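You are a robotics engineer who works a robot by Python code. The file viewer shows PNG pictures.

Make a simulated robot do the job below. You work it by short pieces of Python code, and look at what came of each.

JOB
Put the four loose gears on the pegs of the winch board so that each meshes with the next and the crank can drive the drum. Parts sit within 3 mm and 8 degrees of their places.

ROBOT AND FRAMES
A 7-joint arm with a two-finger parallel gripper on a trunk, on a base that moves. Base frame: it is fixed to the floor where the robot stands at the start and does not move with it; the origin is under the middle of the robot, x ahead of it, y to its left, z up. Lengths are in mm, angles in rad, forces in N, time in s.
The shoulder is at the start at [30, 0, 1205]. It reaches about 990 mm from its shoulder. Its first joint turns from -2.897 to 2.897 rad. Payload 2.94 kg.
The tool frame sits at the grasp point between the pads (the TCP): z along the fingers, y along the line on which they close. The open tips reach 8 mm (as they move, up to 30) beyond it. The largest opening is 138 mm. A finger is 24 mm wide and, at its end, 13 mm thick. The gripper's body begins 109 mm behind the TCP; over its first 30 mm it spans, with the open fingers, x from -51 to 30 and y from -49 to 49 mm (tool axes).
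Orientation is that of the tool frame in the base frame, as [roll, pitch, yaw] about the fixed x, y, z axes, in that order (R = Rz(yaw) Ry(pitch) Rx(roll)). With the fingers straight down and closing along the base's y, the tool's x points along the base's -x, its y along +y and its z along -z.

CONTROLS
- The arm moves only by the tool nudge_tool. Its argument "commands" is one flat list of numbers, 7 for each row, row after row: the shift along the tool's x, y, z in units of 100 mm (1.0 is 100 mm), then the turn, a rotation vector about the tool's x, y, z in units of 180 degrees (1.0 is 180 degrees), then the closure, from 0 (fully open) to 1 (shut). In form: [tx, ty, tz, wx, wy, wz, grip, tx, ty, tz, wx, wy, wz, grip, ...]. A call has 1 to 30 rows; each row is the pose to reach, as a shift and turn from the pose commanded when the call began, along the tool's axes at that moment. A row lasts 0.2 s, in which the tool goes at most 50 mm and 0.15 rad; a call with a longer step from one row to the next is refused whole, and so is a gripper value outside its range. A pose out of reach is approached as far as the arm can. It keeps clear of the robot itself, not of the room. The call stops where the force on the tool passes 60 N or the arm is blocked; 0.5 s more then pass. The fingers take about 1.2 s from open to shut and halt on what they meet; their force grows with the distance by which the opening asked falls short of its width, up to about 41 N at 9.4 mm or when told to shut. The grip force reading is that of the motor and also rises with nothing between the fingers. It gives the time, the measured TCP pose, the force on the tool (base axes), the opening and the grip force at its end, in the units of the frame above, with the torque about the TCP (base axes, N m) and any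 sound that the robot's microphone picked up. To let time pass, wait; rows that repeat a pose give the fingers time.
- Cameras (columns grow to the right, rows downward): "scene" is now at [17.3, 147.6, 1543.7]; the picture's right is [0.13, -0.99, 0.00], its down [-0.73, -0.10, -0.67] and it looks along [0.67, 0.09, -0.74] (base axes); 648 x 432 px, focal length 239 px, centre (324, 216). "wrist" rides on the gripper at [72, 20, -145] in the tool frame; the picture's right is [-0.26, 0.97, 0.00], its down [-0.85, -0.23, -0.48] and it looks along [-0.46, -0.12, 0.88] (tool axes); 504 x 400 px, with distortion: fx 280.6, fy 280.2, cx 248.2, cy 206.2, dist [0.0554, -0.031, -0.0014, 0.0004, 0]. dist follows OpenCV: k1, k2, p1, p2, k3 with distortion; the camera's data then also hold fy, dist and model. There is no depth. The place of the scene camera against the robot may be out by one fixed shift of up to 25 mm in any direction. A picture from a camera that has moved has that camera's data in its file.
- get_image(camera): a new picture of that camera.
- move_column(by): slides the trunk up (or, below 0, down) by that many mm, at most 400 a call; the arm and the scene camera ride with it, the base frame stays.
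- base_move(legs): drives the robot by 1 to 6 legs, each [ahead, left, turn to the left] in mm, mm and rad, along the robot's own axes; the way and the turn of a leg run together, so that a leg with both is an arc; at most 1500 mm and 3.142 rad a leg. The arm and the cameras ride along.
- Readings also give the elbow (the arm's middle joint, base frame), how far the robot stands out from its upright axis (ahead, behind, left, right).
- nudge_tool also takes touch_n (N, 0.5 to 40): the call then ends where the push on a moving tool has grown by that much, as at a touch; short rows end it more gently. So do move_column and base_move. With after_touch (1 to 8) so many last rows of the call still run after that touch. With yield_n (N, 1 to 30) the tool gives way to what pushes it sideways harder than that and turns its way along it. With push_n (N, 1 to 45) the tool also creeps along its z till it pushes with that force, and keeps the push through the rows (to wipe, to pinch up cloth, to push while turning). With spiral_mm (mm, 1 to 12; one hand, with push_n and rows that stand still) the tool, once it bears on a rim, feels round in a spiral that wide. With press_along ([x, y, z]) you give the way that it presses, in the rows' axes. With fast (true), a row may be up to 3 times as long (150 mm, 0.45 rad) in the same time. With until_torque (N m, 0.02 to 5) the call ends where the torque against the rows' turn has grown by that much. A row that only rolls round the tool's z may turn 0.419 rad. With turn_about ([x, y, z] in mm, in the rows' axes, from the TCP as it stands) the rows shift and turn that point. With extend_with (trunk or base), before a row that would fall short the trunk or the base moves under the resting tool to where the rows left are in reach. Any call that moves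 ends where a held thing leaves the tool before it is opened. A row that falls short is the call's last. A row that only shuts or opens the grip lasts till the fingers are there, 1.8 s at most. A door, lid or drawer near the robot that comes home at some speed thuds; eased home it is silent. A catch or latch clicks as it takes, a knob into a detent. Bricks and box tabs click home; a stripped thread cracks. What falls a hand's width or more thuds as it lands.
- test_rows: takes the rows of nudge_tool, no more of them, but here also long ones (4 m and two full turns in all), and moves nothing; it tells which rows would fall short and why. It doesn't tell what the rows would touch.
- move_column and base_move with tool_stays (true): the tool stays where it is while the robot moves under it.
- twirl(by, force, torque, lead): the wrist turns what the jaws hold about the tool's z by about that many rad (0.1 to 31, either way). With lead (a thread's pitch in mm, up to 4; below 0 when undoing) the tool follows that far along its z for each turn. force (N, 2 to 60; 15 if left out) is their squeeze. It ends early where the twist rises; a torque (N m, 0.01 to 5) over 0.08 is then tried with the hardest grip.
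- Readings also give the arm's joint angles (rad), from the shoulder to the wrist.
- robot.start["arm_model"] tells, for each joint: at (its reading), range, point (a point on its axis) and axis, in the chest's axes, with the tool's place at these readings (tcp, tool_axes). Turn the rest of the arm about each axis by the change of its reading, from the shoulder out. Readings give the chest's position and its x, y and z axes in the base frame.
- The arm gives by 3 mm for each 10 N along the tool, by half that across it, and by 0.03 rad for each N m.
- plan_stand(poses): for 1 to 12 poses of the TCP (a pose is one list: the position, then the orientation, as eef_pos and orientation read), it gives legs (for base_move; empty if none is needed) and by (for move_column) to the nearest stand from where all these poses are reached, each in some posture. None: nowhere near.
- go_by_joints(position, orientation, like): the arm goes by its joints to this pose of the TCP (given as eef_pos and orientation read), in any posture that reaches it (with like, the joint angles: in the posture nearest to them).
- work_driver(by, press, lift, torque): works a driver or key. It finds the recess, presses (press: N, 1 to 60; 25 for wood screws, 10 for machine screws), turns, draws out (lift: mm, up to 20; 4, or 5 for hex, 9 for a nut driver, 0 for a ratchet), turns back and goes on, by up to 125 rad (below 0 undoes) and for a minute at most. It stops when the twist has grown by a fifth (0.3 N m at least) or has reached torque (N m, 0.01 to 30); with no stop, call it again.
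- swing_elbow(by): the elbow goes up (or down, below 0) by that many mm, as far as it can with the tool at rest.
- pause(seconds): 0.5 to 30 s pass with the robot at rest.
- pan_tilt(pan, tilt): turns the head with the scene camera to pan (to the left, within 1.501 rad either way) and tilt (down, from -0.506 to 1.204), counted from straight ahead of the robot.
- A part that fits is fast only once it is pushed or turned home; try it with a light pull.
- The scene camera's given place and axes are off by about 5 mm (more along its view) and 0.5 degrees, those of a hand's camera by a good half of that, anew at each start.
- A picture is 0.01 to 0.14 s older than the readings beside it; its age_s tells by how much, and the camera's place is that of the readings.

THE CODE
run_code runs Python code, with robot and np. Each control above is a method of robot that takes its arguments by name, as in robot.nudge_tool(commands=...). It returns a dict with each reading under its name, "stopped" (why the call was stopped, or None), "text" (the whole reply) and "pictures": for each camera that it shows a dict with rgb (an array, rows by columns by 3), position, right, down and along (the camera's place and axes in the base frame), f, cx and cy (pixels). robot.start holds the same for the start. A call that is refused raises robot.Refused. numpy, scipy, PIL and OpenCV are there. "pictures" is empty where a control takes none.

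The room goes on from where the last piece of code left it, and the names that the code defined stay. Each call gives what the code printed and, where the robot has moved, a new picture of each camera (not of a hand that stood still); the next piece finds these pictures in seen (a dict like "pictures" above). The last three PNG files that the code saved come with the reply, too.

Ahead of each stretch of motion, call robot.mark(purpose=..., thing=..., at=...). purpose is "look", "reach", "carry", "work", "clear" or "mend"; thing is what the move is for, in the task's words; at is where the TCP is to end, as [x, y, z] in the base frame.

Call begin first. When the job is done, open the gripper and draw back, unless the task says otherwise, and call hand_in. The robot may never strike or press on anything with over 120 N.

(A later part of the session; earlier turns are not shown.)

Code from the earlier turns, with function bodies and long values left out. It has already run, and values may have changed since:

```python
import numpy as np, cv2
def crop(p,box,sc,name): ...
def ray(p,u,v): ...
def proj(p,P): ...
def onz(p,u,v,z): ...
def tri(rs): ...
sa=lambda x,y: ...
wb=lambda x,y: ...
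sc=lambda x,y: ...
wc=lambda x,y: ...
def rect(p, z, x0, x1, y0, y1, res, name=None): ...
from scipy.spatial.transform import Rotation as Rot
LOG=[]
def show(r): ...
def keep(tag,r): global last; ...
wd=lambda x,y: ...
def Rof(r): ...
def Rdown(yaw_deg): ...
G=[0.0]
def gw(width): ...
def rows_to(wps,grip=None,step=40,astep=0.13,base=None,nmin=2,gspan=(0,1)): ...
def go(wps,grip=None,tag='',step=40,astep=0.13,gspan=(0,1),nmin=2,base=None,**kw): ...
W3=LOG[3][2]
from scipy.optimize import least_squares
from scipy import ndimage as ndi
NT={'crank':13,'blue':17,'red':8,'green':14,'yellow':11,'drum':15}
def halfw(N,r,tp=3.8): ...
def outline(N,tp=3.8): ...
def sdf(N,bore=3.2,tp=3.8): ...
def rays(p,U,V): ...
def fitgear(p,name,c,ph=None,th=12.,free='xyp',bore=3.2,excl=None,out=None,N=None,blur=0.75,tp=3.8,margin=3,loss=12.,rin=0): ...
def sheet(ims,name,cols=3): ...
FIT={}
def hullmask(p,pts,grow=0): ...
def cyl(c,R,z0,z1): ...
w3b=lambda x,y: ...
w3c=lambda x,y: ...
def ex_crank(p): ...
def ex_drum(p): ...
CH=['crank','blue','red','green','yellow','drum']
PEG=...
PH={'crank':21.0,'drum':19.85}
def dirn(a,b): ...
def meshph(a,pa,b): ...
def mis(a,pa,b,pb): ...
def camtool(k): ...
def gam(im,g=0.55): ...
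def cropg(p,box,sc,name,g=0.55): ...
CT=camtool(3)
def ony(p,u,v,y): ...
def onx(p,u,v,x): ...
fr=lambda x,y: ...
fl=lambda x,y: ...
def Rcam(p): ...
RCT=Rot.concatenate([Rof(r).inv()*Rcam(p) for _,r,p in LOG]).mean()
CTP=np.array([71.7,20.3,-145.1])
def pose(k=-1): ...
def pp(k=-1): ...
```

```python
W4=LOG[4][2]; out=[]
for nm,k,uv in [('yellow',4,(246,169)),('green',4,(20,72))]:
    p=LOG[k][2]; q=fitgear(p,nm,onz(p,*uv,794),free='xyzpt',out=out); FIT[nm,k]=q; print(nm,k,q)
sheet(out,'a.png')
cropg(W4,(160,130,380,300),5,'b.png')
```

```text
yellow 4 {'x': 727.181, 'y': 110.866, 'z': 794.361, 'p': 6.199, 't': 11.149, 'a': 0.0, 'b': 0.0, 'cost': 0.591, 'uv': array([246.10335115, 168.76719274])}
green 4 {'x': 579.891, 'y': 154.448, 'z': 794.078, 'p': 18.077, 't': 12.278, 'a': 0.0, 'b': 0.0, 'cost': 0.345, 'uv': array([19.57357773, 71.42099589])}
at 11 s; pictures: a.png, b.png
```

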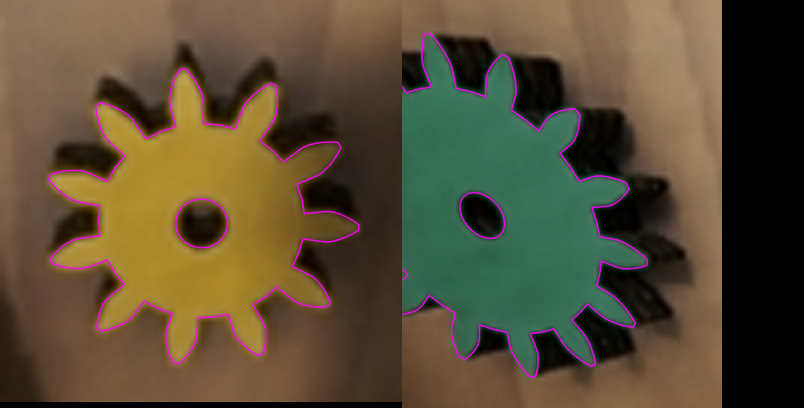

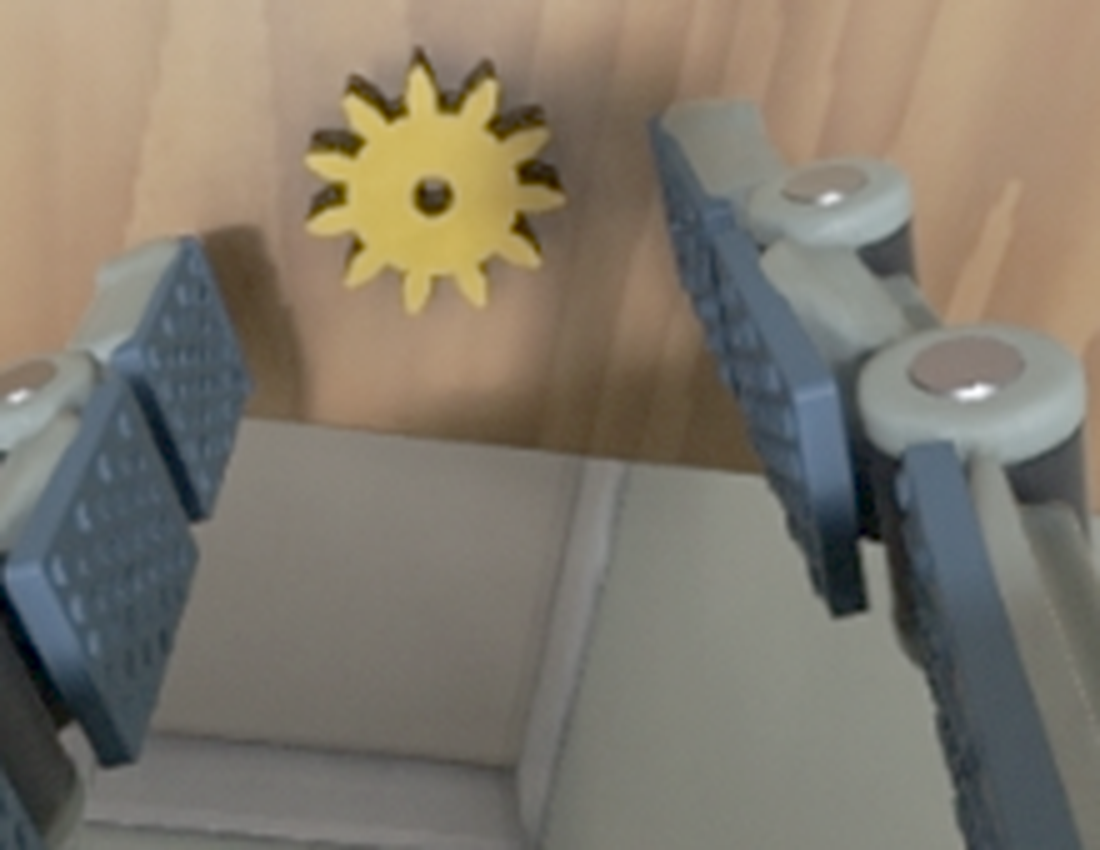

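```python
def ctool():
    Rm=RCT.as_matrix(); return {**W3,'position':CTP,'right':Rm[:,0],'down':Rm[:,1],'along':Rm[:,2]}
CT=ctool()
f4=lambda x,y:(x/5+160-.5,y/5+130-.5)
for n,uv,sy,sx in [('R tip near',f4(648,122),1,1),('L tip near',f4(196,235),-1,1),('L tip far',f4(254,382),-1,-1),('L base near',f4(134,348),-1,1),('L base far',f4(208,518),-1,-1)]:
    print(n,ony(CT,*uv,30*sy).round(1),onx(CT,*uv,12*sx).round(1))
# bundle adjustment of the mount
def corr(p,x):
    R=Rcam(p); R2=(R*Rot.from_rotvec(x[3:6])).as_matrix()
    return {**p,'position':p['position']+R.apply(x[:3]),'right':R2[:,0],'down':R2[:,1],'along':R2[:,2]}
OBS=[]
for (nm,k),q in FIT.items():
    if (nm,k)==('crank',0): continue
    OBS.append((nm,k,q['uv'],0.15))
OBS+=[('drum',3,(317.26,257.1),.4),('drum',0,(326.9,292.0),.4)]
for nm,v in {'p1':[(0,wb(708,423)),(1,wd(646,345)),(3,w3b(237,752))],'p2':[(0,wb(637,468)),(1,wd(593,405)),(3,w3b(400,993))],'cranktop':[(0,wb(840,517)),(1,wd(713,432)),(2,wd(619,662)),(3,w3b(531,487))],'drumtop':[(0,wb(443,568)),(3,w3c(444,720))],
 'scrFR':[(0,wb(296,414)),(1,wd(193,341)),(4,(192.3,67.3))],'scrBR':[(0,wb(345,603)),(3,w3c(744,737)),(4,(383.5,95.7))]}.items():
    OBS+=[(nm,k,uv,.4) for k,uv in v]
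def BA(OBS,sp=0.3,sr=0.0005):
    names=sorted({o[0] for o in OBS}); ks=sorted({o[1] for o in OBS})
    P0=np.array([tri([ray(LOG[k][2],*uv) for n,k,uv,_ in OBS if n==nm])[0] for nm in names])
    def res(x):
        P=P0+x[6:6+3*len(names)].reshape(-1,3); E=x[6+3*len(names):].reshape(-1,6)
        cams={k:corr(LOG[k][2],(x[:6]+E[i])*[1,1,1,.001,.001,.001]) for i,k in enumerate(ks)}
        r=[(proj(cams[k],P[names.index(n)])[0]-uv)/sg for n,k,uv,sg in OBS]
        zs=[P[names.index(n)][2] for n in('blue','green','yellow','red') if n in names]
        return np.r_[np.concatenate(r),x[:3]/2.5,x[3:6]/5,(E[:,:3]/sp).ravel(),(E[:,3:]/sr/1000).ravel(),(zs-np.mean(zs))/0.2]
    so=least_squares(res,np.zeros(6+3*len(names)+6*len(ks)),loss='soft_l1')
    x=so.x; C=np.linalg.inv(so.jac.T@so.jac)
    print('mount',x[:6].round(2),'sd',np.sqrt(np.diag(C))[:6].round(2),'rms',np.sqrt(np.mean(so.fun[:2*len(OBS)]**2)).round(2),'tool shift',RCT.apply(x[:3]).round(2))
    P=P0+x[6:6+3*len(names)].reshape(-1,3)
    print(x[6+3*len(names):].reshape(-1,6).round(2))
    return x[:6]*[1,1,1,.001,.001,.001],dict(zip(names,P))
XM,PT=BA(OBS)
for k,v in PT.items(): print(k,v.round(1))
CT2=corr(CT,XM)
for n,uv,sy,sx in [('R tip near',f4(648,122),30,1),('L tip near',f4(196,235),-30,1),('L tip far',f4(254,382),-30,-1),('R tip near',fr(113,120),69,1),('R tip far',fr(135,392),69,-1),('L tip near',fl(920,108),-69,1),('L tip far',fl(1037,328),-69,-1)]:
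    print(n,ony(CT2,*uv,sy).round(1),onx(CT2,*uv,12*sx).round(1))
```

```text
R tip near [14.1 30.  18.5] [12.  30.4 24.5]
L tip near [ 11.5 -30.   27.3] [ 12.  -29.6  26. ]
L tip far [-11.7 -30.   27.9] [-12.  -30.2  28.6]
L base near [ 14.  -30.  -10.2] [ 12.  -31.8  -5.5]
L base far [ -9.1 -30.   -9.7] [-12.  -31.8  -4.9]
mount [-0.53  0.71  0.31  2.22  3.22 -2.63] sd [0.58 1.33 2.25 1.3  1.23 1.13] rms 0.41 tool shift [-0.61 -0.72 -0.07]
[[ 0.03  0.11 -0.12 -0.21  0.09  0.08]
 [-0.01  0.02  0.07 -0.04  0.01 -0.03]
 [-0.01 -0.   -0.16  0.06 -0.08 -0.15]
 [ 0.06 -0.17  0.4   0.22  0.07  0.21]
 [-0.08  0.04 -0.05 -0.01 -0.05 -0.12]]
blue [603.2 305.5 793.2]
crank [750.1 391.1 810.6]
cranktop [750.5 382.2 842.3]
drum [750.1 219.2 809.8]
drumtop [750.4 219.2 832.7]
green [579.2 153.4 793.2]
p1 [729.5 350.2 796.5]
p2 [749.9 317.9 796.7]
red [850.8 507.8 793.2]
scrBR [810.9 172.2 789.5]
scrFR [684.1 171.5 789.3]
yellow [727.3 110.1 793.1]
R tip near [12.9 30.  21. ] [12.  30.2 23.7]
L tip near [ 11.2 -30.   27. ] [ 12.  -29.3  24.7]
L tip far [-12.1 -30.   28. ] [-12.  -29.9  27.7]
R tip near [12.2 69.   3.5] [12.  69.2  3.9]
R tip far [-11.   69.    2.7] [-12.   69.6   4.5]
L tip near [ 12.  -69.    4.7] [ 12.  -69.    4.7]
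L tip far [-11.6 -69.    4.6] [-12.  -69.4   5.4]
at 11 s; pictures: none, as the robot has not moved
```

```python
def cam(k=-1): return corr(LOG[k][2],XM)
def grip(width,tag,n=1):
    g=gw(width); r=robot.nudge_tool(commands=[0,0,0,0,0,0,g]*n); G[0]=g; keep(tag,r)
    print(tag,{k:r[k] for k in('stopped','time','eef_pos','ft_force','ft_torque','gripper_width','finger_force')}); return r
robot.mark(purpose='reach',thing='yellow gear',at=[727.3,110.1,813.3])
r=go([([727.3,110.1,813.3],Rdown(112.7))],grip=gw(50),tag='at yellow',base=pose(),step=14)
print(pp())
if r['stopped'] is None and abs(r['ft_force'][2])<3:
    r=grip(32.5,'grip yellow'); print(pp())
cropg(LOG[-1][2],(160,130,380,300),5,'b.png')
```

```text
at yellow 4 rows {'stopped': None, 'time': 12.1, 'eef_pos': [728.0, 110.8, 814.4], 'orientation': [-3.138, 0.003, 1.967], 'ft_force': [0.1, 0.1, -0.9], 'ft_torque': [-0.01, 0.02, -0.03], 'gripper_width': 54.3, 'finger_force': 0.6, 'joint angles': [0.34, 0.78, -0.211, 1.634, 0.209, 0.749, 0.532]}
{"joints allow a turn about the tool's z of": [2.967, -4.363]}
(array([728.16, 110.51, 814.19]), array([  0.27,   0.15, 112.78]))
grip yellow {'stopped': None, 'time': 12.7, 'eef_pos': [728.0, 110.8, 814.3], 'ft_force': [0.1, 0.4, 0.2], 'ft_torque': [0.02, -0.03, -0.02], 'gripper_width': 38.4, 'finger_force': 22.0}
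(array([728.17, 110.52, 814.18]), array([  0.26,   0.15, 112.78]))
at 13 s; pictures: scene, wrist, b.png
```

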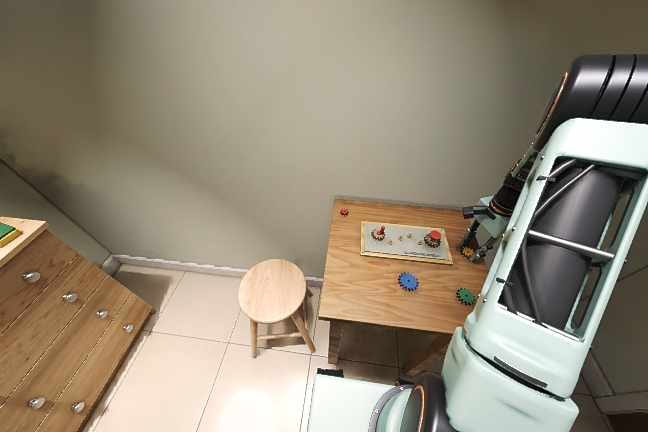

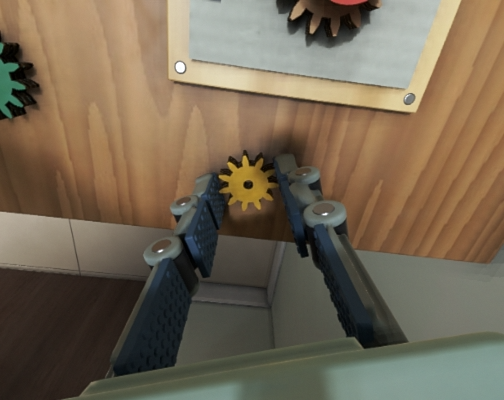

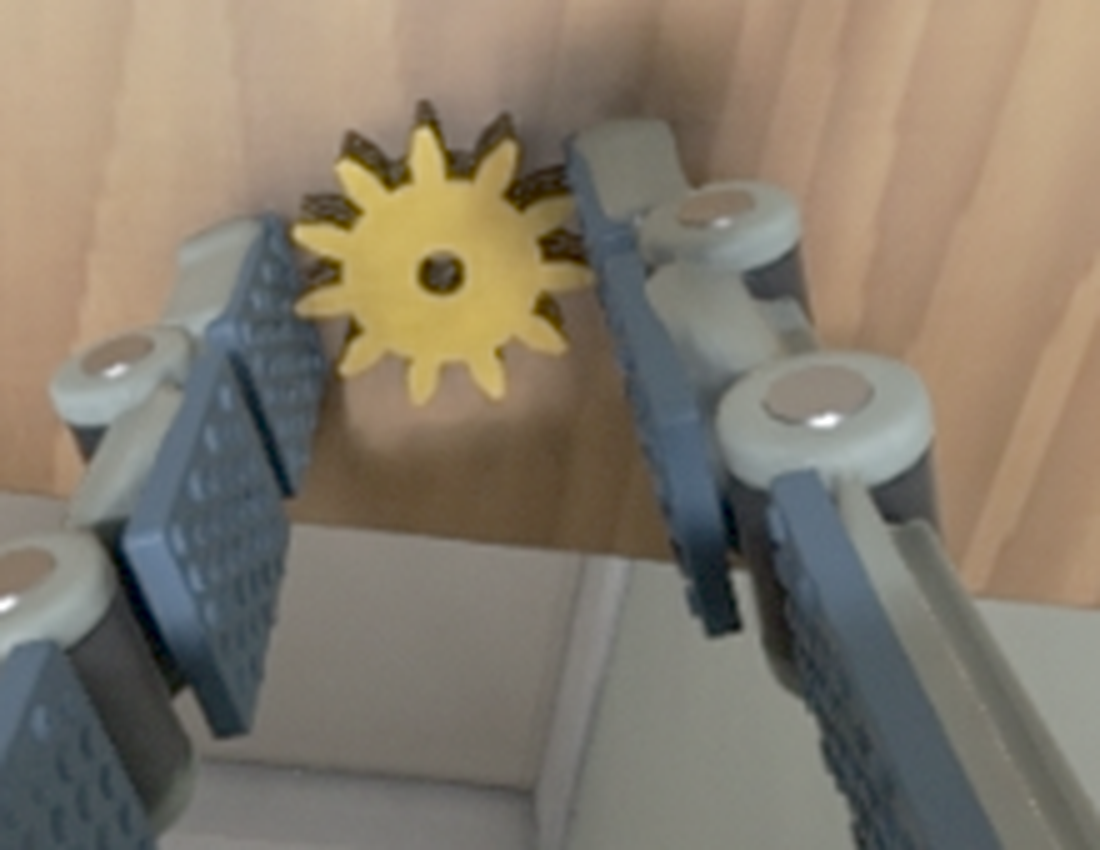

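```python
def finger_excl(p,k,w):
    t,R=pose(k); m=np.zeros(p['rgb'].shape[:2],bool)
    for sy in (1,-1):
        B=np.array([[x,sy*y,z] for x in(-12.5,12.5) for y in(w/2+0.3,w/2+15) for z in(-45,29.5)])
        m|=hullmask(p,R.apply(B)+t,0)
    return m
def inhand(k,name,c,ph=None,free='xyp',out=None,extra=None):
    p=cam(k); t,R=pose(k); e=finger_excl(p,k,LOG[k][1]['gripper_width'])
    if extra is not None: e|=extra
    q=fitgear(p,name,c,ph=ph,free=free,excl=e,out=out)
    yaw=R.as_euler('xyz',degrees=True)[2]
    q['tool']=R.inv().apply(np.array([q['x'],q['y'],q['z']])-t).round(2); q['rel']=round((q['p']-yaw)%(360/NT[name]),2)
    return q
out=[]
for k in (4,5,6):
    print(k,inhand(k,'yellow',[727.3,110.1,793.2],6.3,out=out))
    print(k,inhand(k,'yellow',[727.3,110.1,793.2],6.3,free='xyzp'))
def fitpeg(p,c,free='xy',out=None,excl=None,**kw):
    q=dict(x=c[0],y=c[1],z=796.5,R=6.5,h=3.,r=3.,H=16.,T=20.,s=1.); q.update(kw)
    uv=proj(p,np.vstack([cyl(c,10,792,797),cyl(c,5,797,819)]))
    u0,v0=np.maximum(np.floor(uv.min(0)).astype(int)-1,0); u1,v1=np.minimum(np.ceil(uv.max(0)).astype(int)+2,p['rgb'].shape[1::-1])
    I=p['rgb'][v0:v1,u0:u1].astype(float); h,w=I.shape[:2]; ss=12
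    U,V=np.meshgrid(np.linspace(-.5,.5,w),np.linspace(-.5,.5,h))
    m=np.ones((h,w),bool) if excl is None else ~excl[v0:v1,u0:u1]
    def poly(P): return cv2.convexHull((((proj(p,P)-[u0,v0])+.5)*ss-.5).astype(np.float32))[:,0]
    def shapes(q):
        c=(q['x'],q['y']);z=q['z']
        return [poly(cyl(c,q['R'],z-q['h'],z)),poly(cyl(c,q['R'],z,z)),poly(np.vstack([cyl(c,q['r'],z,z+q['H']),cyl(c,q['s'],z+q['T'],z+q['T'])]))]
    def model(q):
        L=np.zeros((h*ss,w*ss),np.uint8)
        for i,sh in enumerate(shapes(q)): cv2.fillConvexPoly(L,np.round(sh*16).astype(np.int32),i+1,shift=4)
        ms=[ndi.gaussian_filter((L==i).reshape(h,ss,w,ss).mean((1,3)),0.75) for i in range(4)]
        A=np.stack([ms[0],ms[0]*U,ms[0]*V,ms[1],ms[2],ms[2]*U,ms[2]*V,ms[3],ms[3]*U,ms[3]*V],-1)
        return A@np.linalg.lstsq(A[m],I[m],rcond=None)[0]
    x0=np.array([q[k] for k in free],float)
    res=lambda x:(model({**q,**dict(zip(free,x0+x))})-I)[m].ravel()
    jac=lambda x:np.stack([(res(x+.15*e)-res(x-.15*e))/.3 for e in np.eye(len(x))],1)
    so=least_squares(res,np.zeros(len(x0)),jac=jac,loss='soft_l1',f_scale=8,max_nfev=20)
    q.update(zip(free,x0+so.x))
    if out is not None:
        im=cv2.resize(gam(p['rgb'][v0:v1,u0:u1],.7),None,fx=ss,fy=ss,interpolation=cv2.INTER_CUBIC)
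        for sh in shapes(q): cv2.polylines(im,[np.round(sh*16).astype(np.int32)],True,(255,0,255),1,cv2.LINE_AA,shift=4)
        out.append(im)
    q={k:round(float(v),2) for k,v in q.items()}; q['uv']=proj(p,[q['x'],q['y'],q['z']])[0]; return q
for n in CH[1:5]:
    print(n,fitpeg(cam(3),PEG[n]+[0,1],free='xyRhT',out=out))
    print('  v0',fitpeg(cam(0),PEG[n]+[0,1]))
sheet(out,'a.png',4)
```

```text
4 {'x': 727.318, 'y': 110.12, 'z': 793.2, 'p': 6.501, 't': 12.0, 'a': 0.0, 'b': 0.0, 'cost': 0.6, 'uv': array([246.05783802, 168.77747563]), 'tool': array([-1.11, -1.2 , 52.95]), 'rel': np.float64(24.25)}
4 {'x': 727.298, 'y': 110.415, 'z': 794.03, 'p': 6.478, 't': 12.0, 'a': 0.0, 'b': 0.0, 'cost': 0.597, 'uv': array([246.08695452, 168.80660642]), 'tool': array([-0.84, -1.1 , 52.12]), 'rel': np.float64(24.22)}
5 {'x': 727.128, 'y': 110.102, 'z': 793.2, 'p': 6.559, 't': 12.0, 'a': 0.0, 'b': 0.0, 'cost': 0.651, 'uv': array([245.58625168, 184.73390143]), 'tool': array([ 0.08, -1.01, 20.99]), 'rel': np.float64(24.69)}
5 {'x': 727.065, 'y': 110.95, 'z': 795.2, 'p': 6.503, 't': 12.0, 'a': 0.0, 'b': 0.0, 'cost': 0.644, 'uv': array([245.62796982, 184.80584638]), 'tool': array([ 0.88, -0.75, 18.99]), 'rel': np.float64(24.64)}
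6 {'x': 728.516, 'y': 110.611, 'z': 793.2, 'p': 6.189, 't': 12.0, 'a': 0.0, 'b': 0.0, 'cost': 0.675, 'uv': array([247.79281918, 184.30410002]), 'tool': array([ 0.  ,  0.45, 20.98]), 'rel': np.float64(24.32)}
6 {'x': 728.457, 'y': 111.208, 'z': 794.583, 'p': 6.256, 't': 12.0, 'a': 0.0, 'b': 0.0, 'cost': 0.672, 'uv': array([247.81851039, 184.33195699]), 'tool': array([ 0.57,  0.62, 19.6 ]), 'rel': np.float64(24.39)}
blue {'x': 731.54, 'y': 350.24, 'z': 796.5, 'R': 8.67, 'h': 9.95, 'r': 3.0, 'H': 16.0, 'T': 20.0, 's': 1.0, 'uv': array([295.81708386, 126.57647148])}
  v0 {'x': 730.47, 'y': 351.06, 'z': 796.5, 'R': 6.5, 'h': 3.0, 'r': 3.0, 'H': 16.0, 'T': 20.0, 's': 1.0, 'uv': array([397.08411922, 265.72157116])}
red {'x': 752.16, 'y': 314.12, 'z': 796.5, 'R': 11.33, 'h': 0.17, 'r': 3.0, 'H': 16.0, 'T': 28.63, 's': 1.0, 'uv': array([318.97622421, 164.72133813])}
  v0 {'x': 750.79, 'y': 318.55, 'z': 796.5, 'R': 6.5, 'h': 3.0, 'r': 3.0, 'H': 16.0, 'T': 20.0, 's': 1.0, 'uv': array([379.0352396 , 277.38046208])}
green {'x': 763.72, 'y': 287.03, 'z': 796.5, 'R': 7.26, 'h': 1.82, 'r': 3.0, 'H': 16.0, 'T': 17.89, 's': 1.0, 'uv': array([330.43696072, 190.59198128])}
  v0 {'x': 764.76, 'y': 288.13, 'z': 796.5, 'R': 6.5, 'h': 3.0, 'r': 3.0, 'H': 16.0, 'T': 20.0, 's': 1.0, 'uv': array([362.82307535, 285.84146714])}
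yellow {'x': 740.43, 'y': 256.78, 'z': 796.5, 'R': 6.63, 'h': 3.54, 'r': 3.0, 'H': 16.0, 'T': 19.82, 's': 1.0, 'uv': array([305.54960315, 219.5677516 ])}
  v0 {'x': 741.37, 'y': 258.17, 'z': 796.5, 'R': 6.5, 'h': 3.0, 'r': 3.0, 'H': 16.0, 'T': 20.0, 's': 1.0, 'uv': array([345.44377291, 279.78939942])}
at 13 s; pictures: a.png
```

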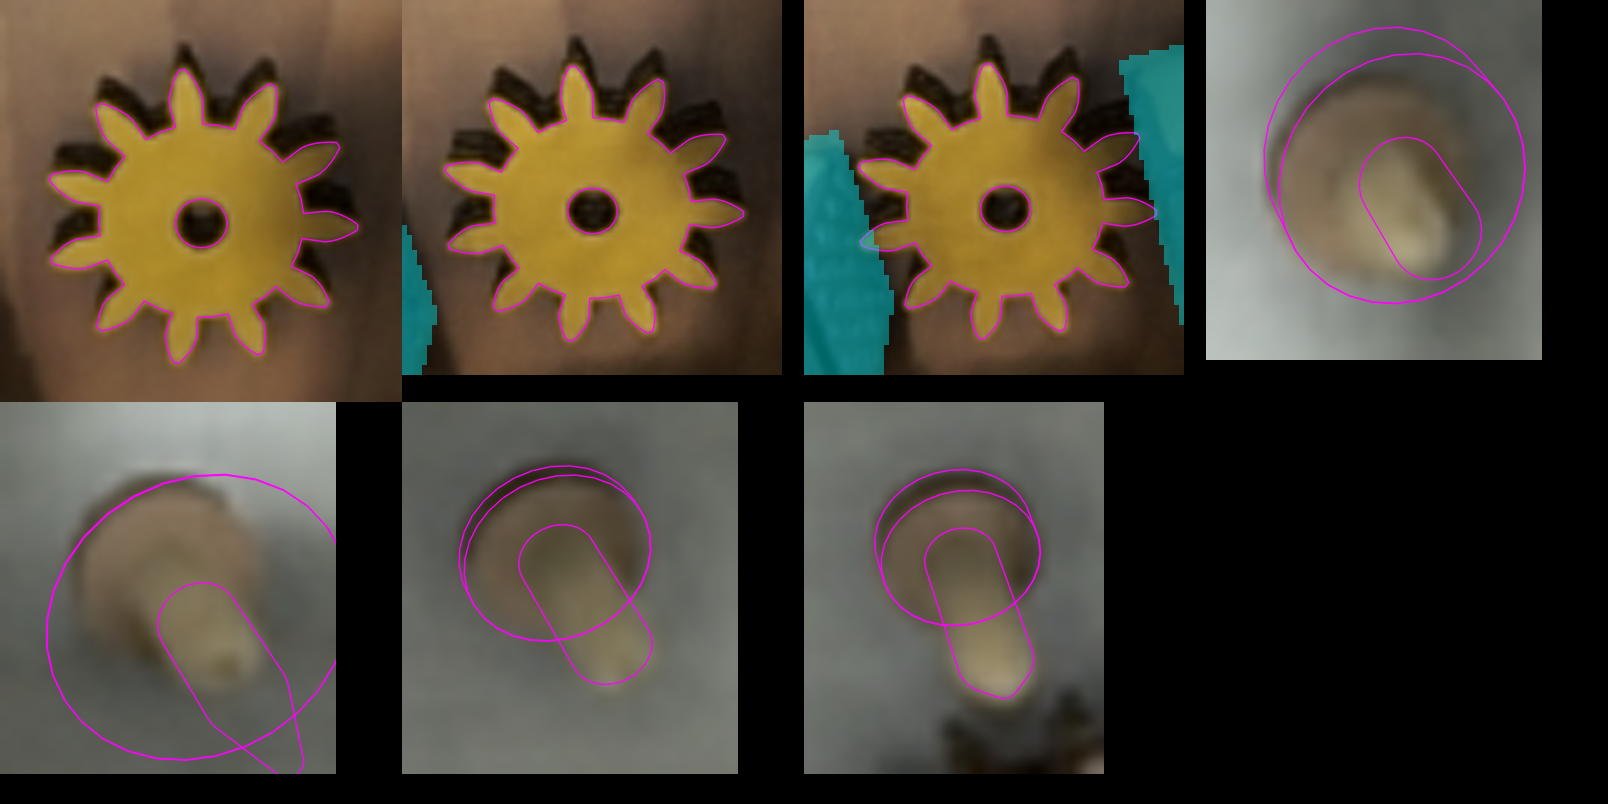

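```python
def chroma(p):
    I=p['rgb'].astype(float)+4; S=I.sum(2,keepdims=True)
    return {**p,'rgb':np.clip(128+(I/S-1/3)*700,0,255).astype(np.uint8)}
out=[]
for n in CH[1:5]:
    rs=[]
    for k in (3,0,1):
        if k==1 and n!='blue': continue
        q=fitpeg(chroma(cam(k)),PEG[n]+[0,1],z=797.5,R=6.7,h=3,H=15.5,T=19.5,out=out); print(n,k,q['x'],q['y']); rs.append(ray(cam(k),*q['uv']))
    print('  ',tri(rs))
sheet(out,'a.png',5)
```

```text
blue 3 729.34 350.5
blue 0 729.68 351.17
blue 1 729.5 350.0
   (array([729.0541733 , 350.67342918, 798.41472579]), [0.2, 0.3, 0.2])
red 3 749.71 317.88
red 0 749.84 318.7
   (array([749.39689466, 318.33005341, 798.16409109]), [0.2, 0.2])
green 3 763.54 287.43
green 0 763.96 288.34
   (array([763.17575769, 288.01281088, 798.39747872]), [0.2, 0.2])
yellow 3 740.1 257.12
yellow 0 740.37 258.52
   (array([739.66240785, 258.11748571, 798.58240799]), [0.4, 0.4])
at 13 s; pictures: a.png
```

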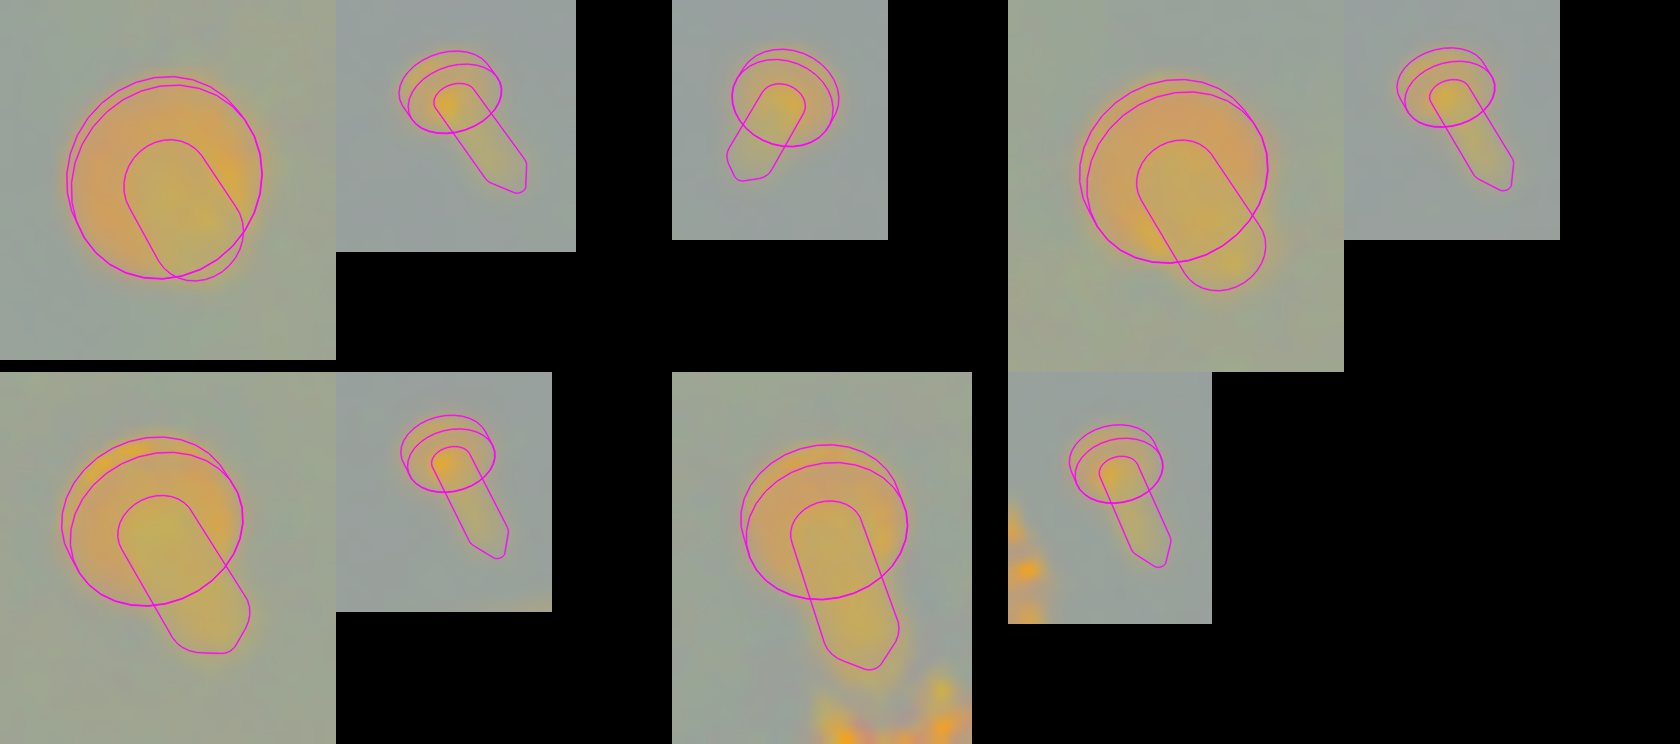

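```python
PEG.update(crank=np.array([750.1,391.1]),blue=np.array([729.3,350.5]),red=np.array([749.7,318.0]),green=np.array([763.5,287.6]),yellow=np.array([740.0,257.5]),drum=np.array([750.1,219.2]))
PH.update(crank=21.3,drum=20.1)
def tcp_for(xy,zt,yaw,tool):
    R=Rdown(yaw); return np.r_[xy,zt]-R.apply(tool),R
HY=np.array([0.,0.45,21.])
print(meshph('drum',PH['drum'],'yellow'))
robot.mark(purpose='carry',thing='yellow gear',at=[739.6,257.5,831])
T,R=tcp_for(PEG['yellow'],837.5,98,HY)
r=go([([728.2,112,845],Rdown(112)),([731,150,880],Rdown(108)),([738,235,882],Rdown(100)),(np.r_[T[:2]+[0,1],874],R),(T,R)],tag='hover yellow',base=pose(),step=30)
print(pp())
out=[]; t,R=pose()
q=inhand(-1,'yellow',t+R.apply(HY),24.3,out=out);print(q)
sheet(out,'a.png'); crop(LOG[-1][2],(150,20,370,260),4,'b.png')
```

```text
23.87257676658713
hover yellow 8 rows {'stopped': None, 'time': 14.8, 'eef_pos': [740.1, 257.3, 861.3], 'orientation': [-3.142, -0.004, 1.706], 'ft_force': [-0.5, -0.4, 0.1], 'ft_torque': [-0.03, -0.02, -0.02], 'gripper_width': 38.4, 'finger_force': 21.2, 'joint angles': [0.01, 0.62, -0.276, 1.787, 0.237, 0.768, 1.028]}
{"joints allow a turn about the tool's z of": [2.618, -5.061]}
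(array([739.86, 258.01, 860.13]), array([-8.000e-02, -4.300e-01,  9.788e+01]))
{'x': 740.237, 'y': 258.28, 'z': 839.136, 'p': 23.983, 't': 12.0, 'a': 0.0, 'b': 0.0, 'cost': 0.755, 'uv': array([247.68055607, 184.24531787]), 'tool': array([ 0.06,  0.39, 21.  ]), 'rel': np.float64(24.29)}
at 15 s; pictures: scene, wrist, a.png, b.png
```

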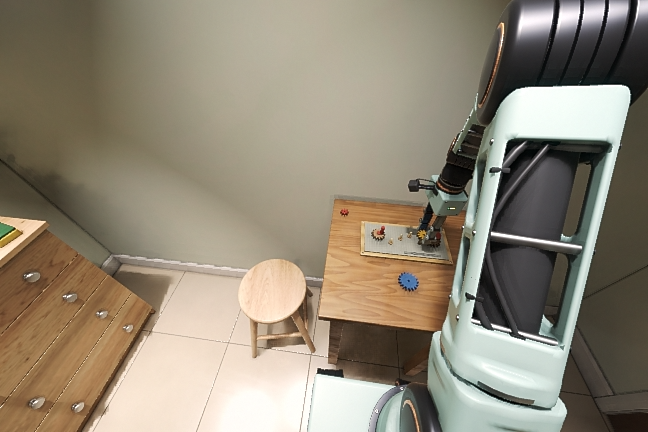

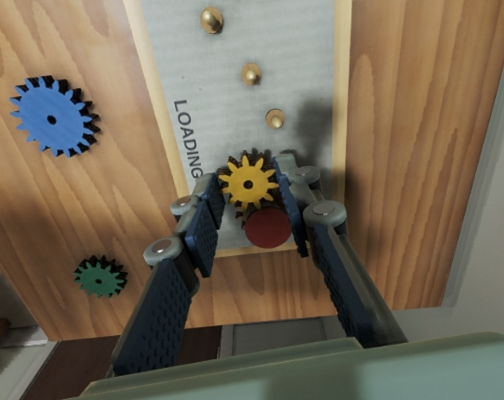

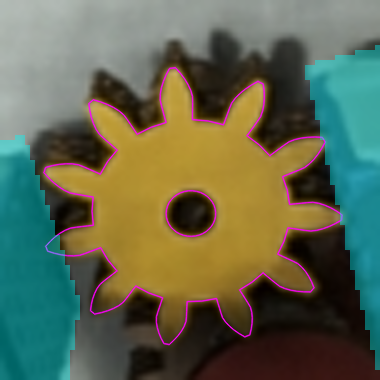

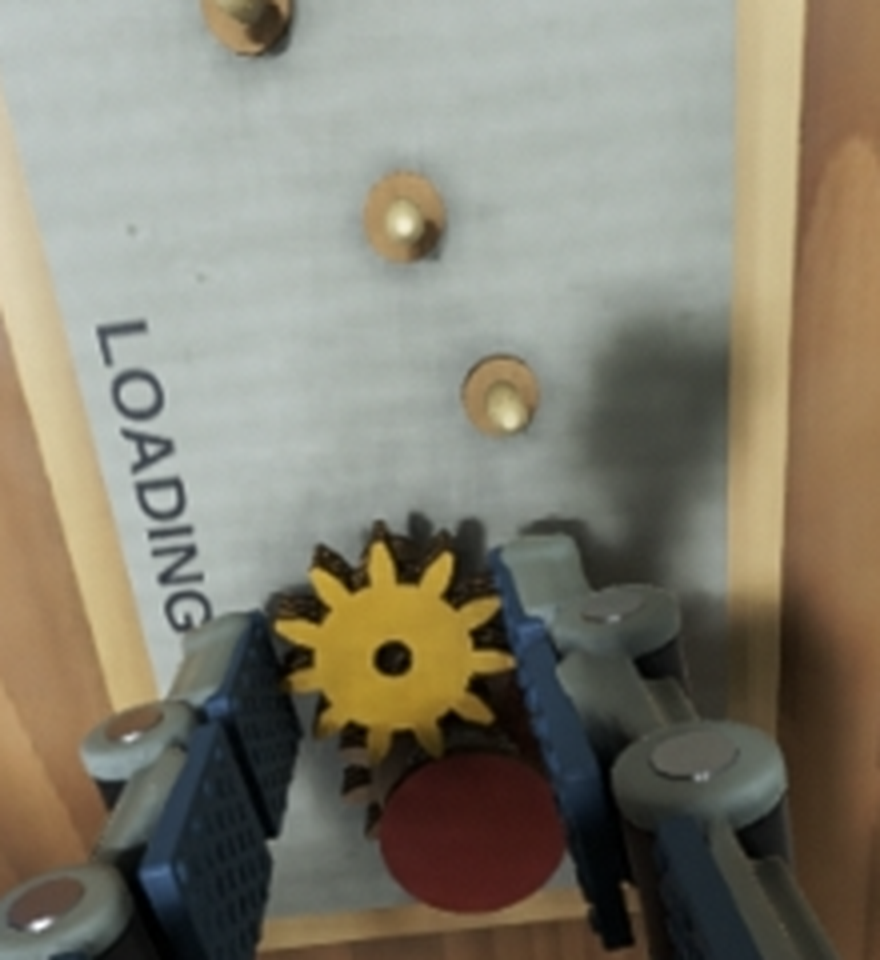

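```python
out=[];k=len(LOG)-1
for n in CH[1:4]:
    q=fitpeg(chroma(cam(k)),PEG[n],z=797.8,R=6.7,h=3,H=15.5,T=19.5,out=out); q3=fitpeg(chroma(cam(3)),PEG[n],z=797.8,R=6.7,h=3,H=15.5,T=19.5)
    print(n,q['x'],q['y'],q3['x'],q3['y'],tri([ray(cam(k),*q['uv']),ray(cam(3),*q3['uv'])]))
for n in('blue','green'):
    q=fitgear(cam(k),n,PT[n],FIT[n,3]['p'],out=out); print(n,q); FIT[n,k]=q
q=fitpeg(chroma(cam(3)),PEG['yellow'],z=797.8,R=6.7,h=3,H=15.5,T=19.5,excl=hullmask(cam(3),cyl(PEG['drum'],25.5,798,810)));print(q)
sheet(out,'a.png',5)
```

```text
blue 729.26 351.5 729.3 350.57 (array([729.24501453, 351.16202234, 799.73797841]), [0.2, 0.2])
red 749.71 319.25 749.66 317.98 (array([749.39466251, 319.17402677, 800.45822909]), [0.4, 0.4])
green 763.61 288.43 763.45 287.58 (array([763.24657044, 288.57928951, 799.45058439]), [0.3, 0.3])
blue {'x': 603.133, 'y': 306.28, 'z': 793.16, 'p': 16.121, 't': 12.0, 'a': 0.0, 'b': 0.0, 'cost': 0.374, 'uv': array([ 51.47955014, 119.46922727])}
green {'x': 579.053, 'y': 153.87, 'z': 793.197, 'p': 18.407, 't': 12.0, 'a': 0.0, 'b': 0.0, 'cost': 0.184, 'uv': array([ 98.29553967, 280.88326038])}
{'x': 740.07, 'y': 257.34, 'z': 797.8, 'R': 6.7, 'h': 3.0, 'r': 3.0, 'H': 15.5, 'T': 19.5, 's': 1.0, 'uv': array([305.41856754, 219.78271288])}
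at 15 s; pictures: none, as the robot has not moved
```

```python
HY=np.array([0.05,0.4,21.])
T,R=tcp_for([740.1,258.1],808.5,97.8,HY)
robot.mark(purpose='carry',thing='yellow gear',at=[float(x) for x in T])
r=go([(np.r_[T[:2],853],R),(T,R)],tag='seat yellow',base=pose(),step=4,touch_n=7)
print(pp()); print(r['text'])
out=[]; t,R=pose()
q=inhand(-1,'yellow',t+R.apply(HY),24.,out=out);print(q)
sheet(out,'a.png'); cropg(LOG[-1][2],(150,60,370,280),4,'b.png',.7)
```

```text
seat yellow 9 rows {'stopped': "stopped in row 9: the force on the tool changed by as much as was asked; the commanded pose now lies on the row's line, as far along as the tool got", 'time': 17.5, 'eef_pos': [738.7, 257.8, 829.9], 'orientation': [3.139, 0.001, 1.707], 'ft_force': [1.0, -0.4, 1.2], 'ft_torque': [0.02, 0.0, -0.01], 'gripper_width': 38.4, 'finger_force': 22.0, 'joint angles': [0.014, 0.67, -0.264, 1.801, 0.251, 0.702, 1.021]}
{"joints allow a turn about the tool's z of": [2.618, -5.061], 'stopped in row 9': "the force on the tool changed by as much as was asked; the commanded pose now lies on the row's line, as far along as the tool got"}
(array([738.91, 256.84, 830.71]), array([-7.000e-02,  3.000e-02,  9.797e+01]))
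time: 17.5
eef_pos: [738.7, 257.8, 829.9]
orientation: [3.139, 0.001, 1.707]
ft_force: [1.0, -0.4, 1.2]
ft_torque: [0.02, 0.0, -0.01]
gripper_width: 38.4
finger_force: 22.0
joint angles: [0.014, 0.67, -0.264, 1.801, 0.251, 0.702, 1.021]
elbow: [504.1, 350.1, 1347.6]
joints allow a turn about the tool's z of: [2.618, -5.061]
trunk travel left (down, up): [-307.0, 146.0]
robot x, y, heading: [225.3, 363.3, 0.004]
stands out: [565.0, 283.0, 283.0, 283.0]
chest position: [224.1, 363.4, 1085.6]
chest axes: [[1.0, 0.0029, 0.0], [-0.0029, 1.0, 0.0], [0.0, 0.0, 1.0]]
head pan, tilt: [0.129, 0.834]
stopped in row 9: the force on the tool changed by as much as was asked; the commanded pose now lies on the row's line, as far along as the tool got
{'x': 739.401, 'y': 256.946, 'z': 809.709, 'p': 23.992, 't': 12.0, 'a': 0.0, 'b': 0.0, 'cost': 0.648, 'uv': array([247.82017782, 184.22126696]), 'tool': array([ 0.05,  0.48, 21.  ]), 'rel': np.float64(24.21)}
at 17 s; pictures: scene, wrist, a.png, b.png
```

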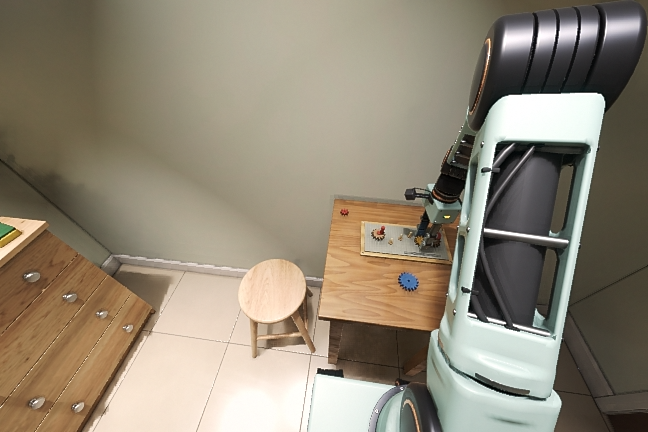

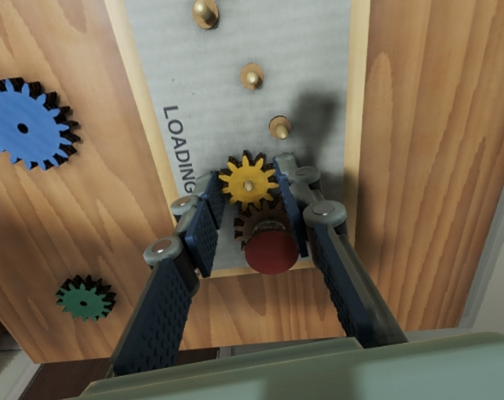

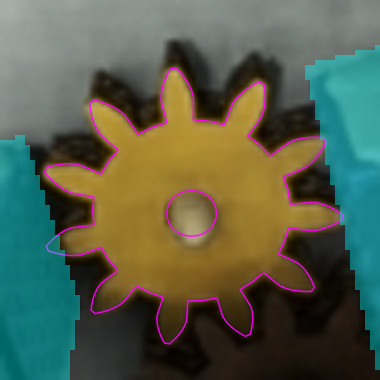

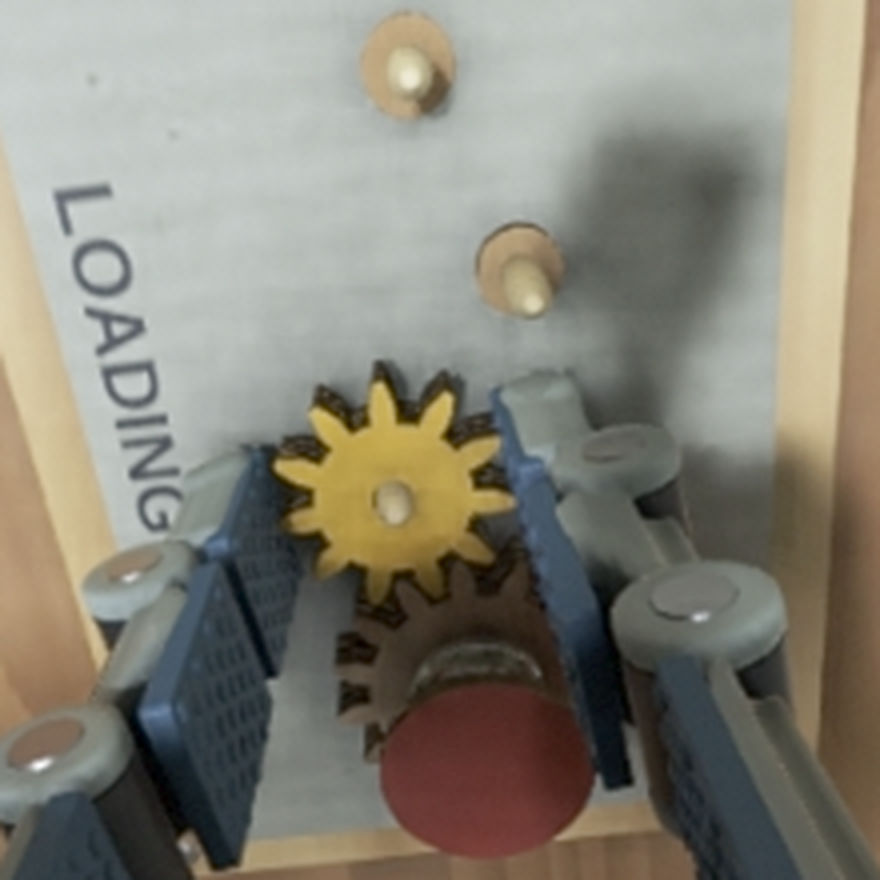

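```python
p=PH['crank']
for a,b in zip(CH,CH[1:]): p=meshph(a,p,b); print('from crank',b,round(p,1))
robot.mark(purpose='work',thing='yellow gear',at=[739.5,257.3,830.7])
a=np.radians(7.3)/np.pi
r=robot.nudge_tool(commands=[0,0,0,0,0,a/2,G[0],0,0,0,0,0,a,G[0]],until_torque=0.25,turn_about=[0.05,0.45,21]); keep('turn yellow',r)
print({k:r[k] for k in('stopped','time','eef_pos','ft_force','ft_torque','gripper_width','finger_force')}); print(pp())
out=[]; t,R=pose()
q=inhand(-1,'yellow',t+R.apply(HY),17.,out=out);print(q)
k=len(LOG)-1
def ex_drum(p): return hullmask(p,cyl(PEG['drum'],17.6,829,833),1)|hullmask(p,cyl(PEG['drum'],13,810,830),1)
for kk in (k-1,k):
    e=ex_drum(cam(kk))|finger_excl(cam(kk),kk,38.4)|hullmask(cam(kk),cyl(PEG['yellow'],19.5,809,810))
    print(fitgear(cam(kk),'drum',[750,219,809.8],21,bore=0,excl=e,out=out))
sheet(out,'a.png'); cropg(LOG[-1][2],(150,60,370,280),4,'b.png',.7)
```

```text
from crank blue 10.0
from crank red 0.5
from crank green 12.4
from crank yellow 20.6
from crank drum 22.5
{'stopped': None, 'time': 18.1, 'eef_pos': [738.7, 257.8, 829.9], 'ft_force': [1.8, 3.3, 2.1], 'ft_torque': [0.07, 0.02, 0.03], 'gripper_width': 38.4, 'finger_force': 21.1}
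(array([739.91, 257.54, 831.71]), array([-0.24,  0.16, 90.79]))
{'x': 740.464, 'y': 257.531, 'z': 810.713, 'p': 16.747, 't': 12.0, 'a': 0.0, 'b': 0.0, 'cost': 0.742, 'uv': array([247.8099451 , 184.23953088]), 'tool': array([ 0.04,  0.47, 21.  ]), 'rel': np.float64(24.14)}
{'x': 749.466, 'y': 218.653, 'z': 809.8, 'p': 19.666, 't': 12.0, 'a': 0.0, 'b': 0.0, 'cost': 0.152, 'uv': array([268.62786438, 231.85240303])}
{'x': 750.238, 'y': 218.806, 'z': 809.8, 'p': 22.872, 't': 12.0, 'a': 0.0, 'b': 0.0, 'cost': 0.136, 'uv': array([274.66682431, 229.055453  ])}
at 18 s; pictures: scene, wrist, a.png, b.png
```

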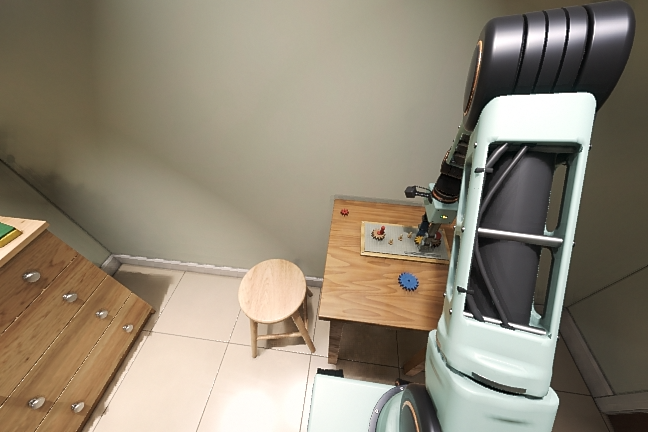

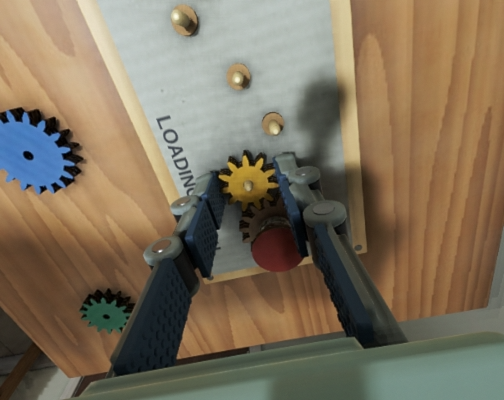

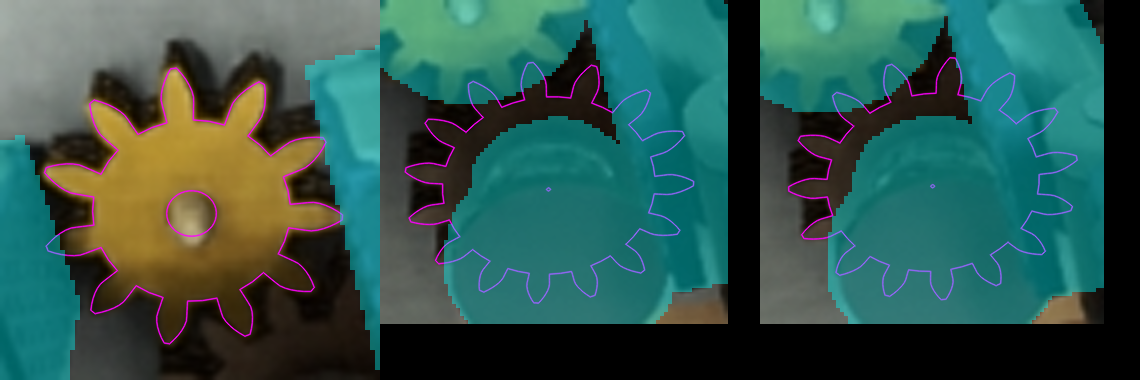

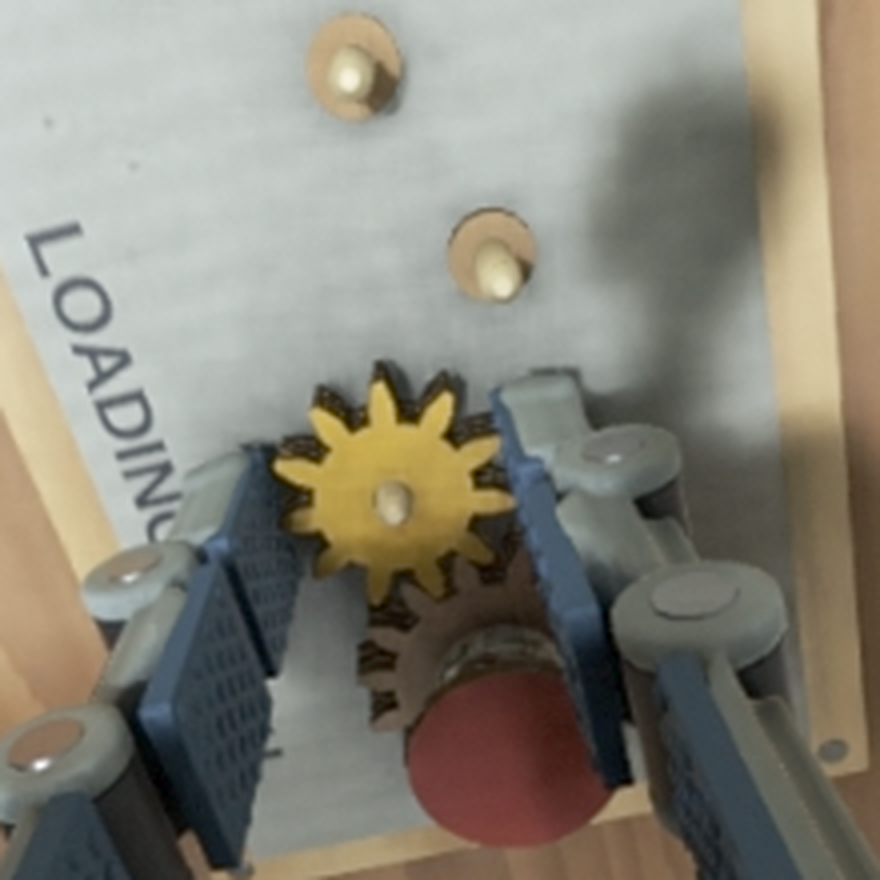

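```python
def brief(tag,r): print(tag,{k:r[k] for k in('stopped','time','eef_pos','ft_force','ft_torque','gripper_width','finger_force')},[ (k,r[k]) for k in r if 'sound' in k or 'heard' in k]); print('  ',pp())
t,R=pose()
robot.mark(purpose='clear',thing='yellow gear',at=[739.8,257.5,872])
r=grip(49,'open yellow')
robot.mark(purpose='reach',thing='green gear',at=[579.2,153.6,813])
t,R=pose()
r=go([(t+[0,0,22],R),(t+[-12,-3,46],Rdown(89)),([620,180,868],Rdown(75)),([580,154,838],Rdown(69.7)),([579.2,153.6,812.6],Rdown(69.7))],grip=gw(60),gspan=(.15,.6),tag='at green',base=pose(),step=28)
print(pp())
out=[];k=len(LOG)-1
print(inhand(k,'green',[579.2,153.6,793.2],18.3,out=out)); sheet(out,'a.png')
```

```text
open yellow {'stopped': None, 'time': 18.7, 'eef_pos': [737.7, 256.2, 828.5], 'ft_force': [0.8, 1.2, -0.1], 'ft_torque': [-0.04, 0.01, -0.01], 'gripper_width': 48.3, 'finger_force': 0.0}
at green 11 rows {'stopped': None, 'time': 21.3, 'eef_pos': [578.1, 154.4, 812.9], 'orientation': [-3.136, 0.005, 1.212], 'ft_force': [0.2, 0.2, 0.0], 'ft_torque': [-0.04, -0.02, 0.0], 'gripper_width': 59.4, 'finger_force': 0.5, 'joint angles': [0.243, 0.532, -0.38, 2.19, 0.401, 0.487, 0.998]}
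{"joints allow a turn about the tool's z of": [2.618, -5.411]}
(array([578.34, 155.61, 813.51]), array([ 0.28,  0.17, 69.48]))
{'x': 578.789, 'y': 154.813, 'z': 793.2, 'p': 18.482, 't': 12.0, 'a': 0.0, 'b': 0.0, 'cost': 0.466, 'uv': array([248.53754796, 185.3358523 ]), 'tool': array([-0.53,  0.8 , 20.31]), 'rel': np.float64(0.43)}
at 21 s; pictures: scene, wrist, a.png
```

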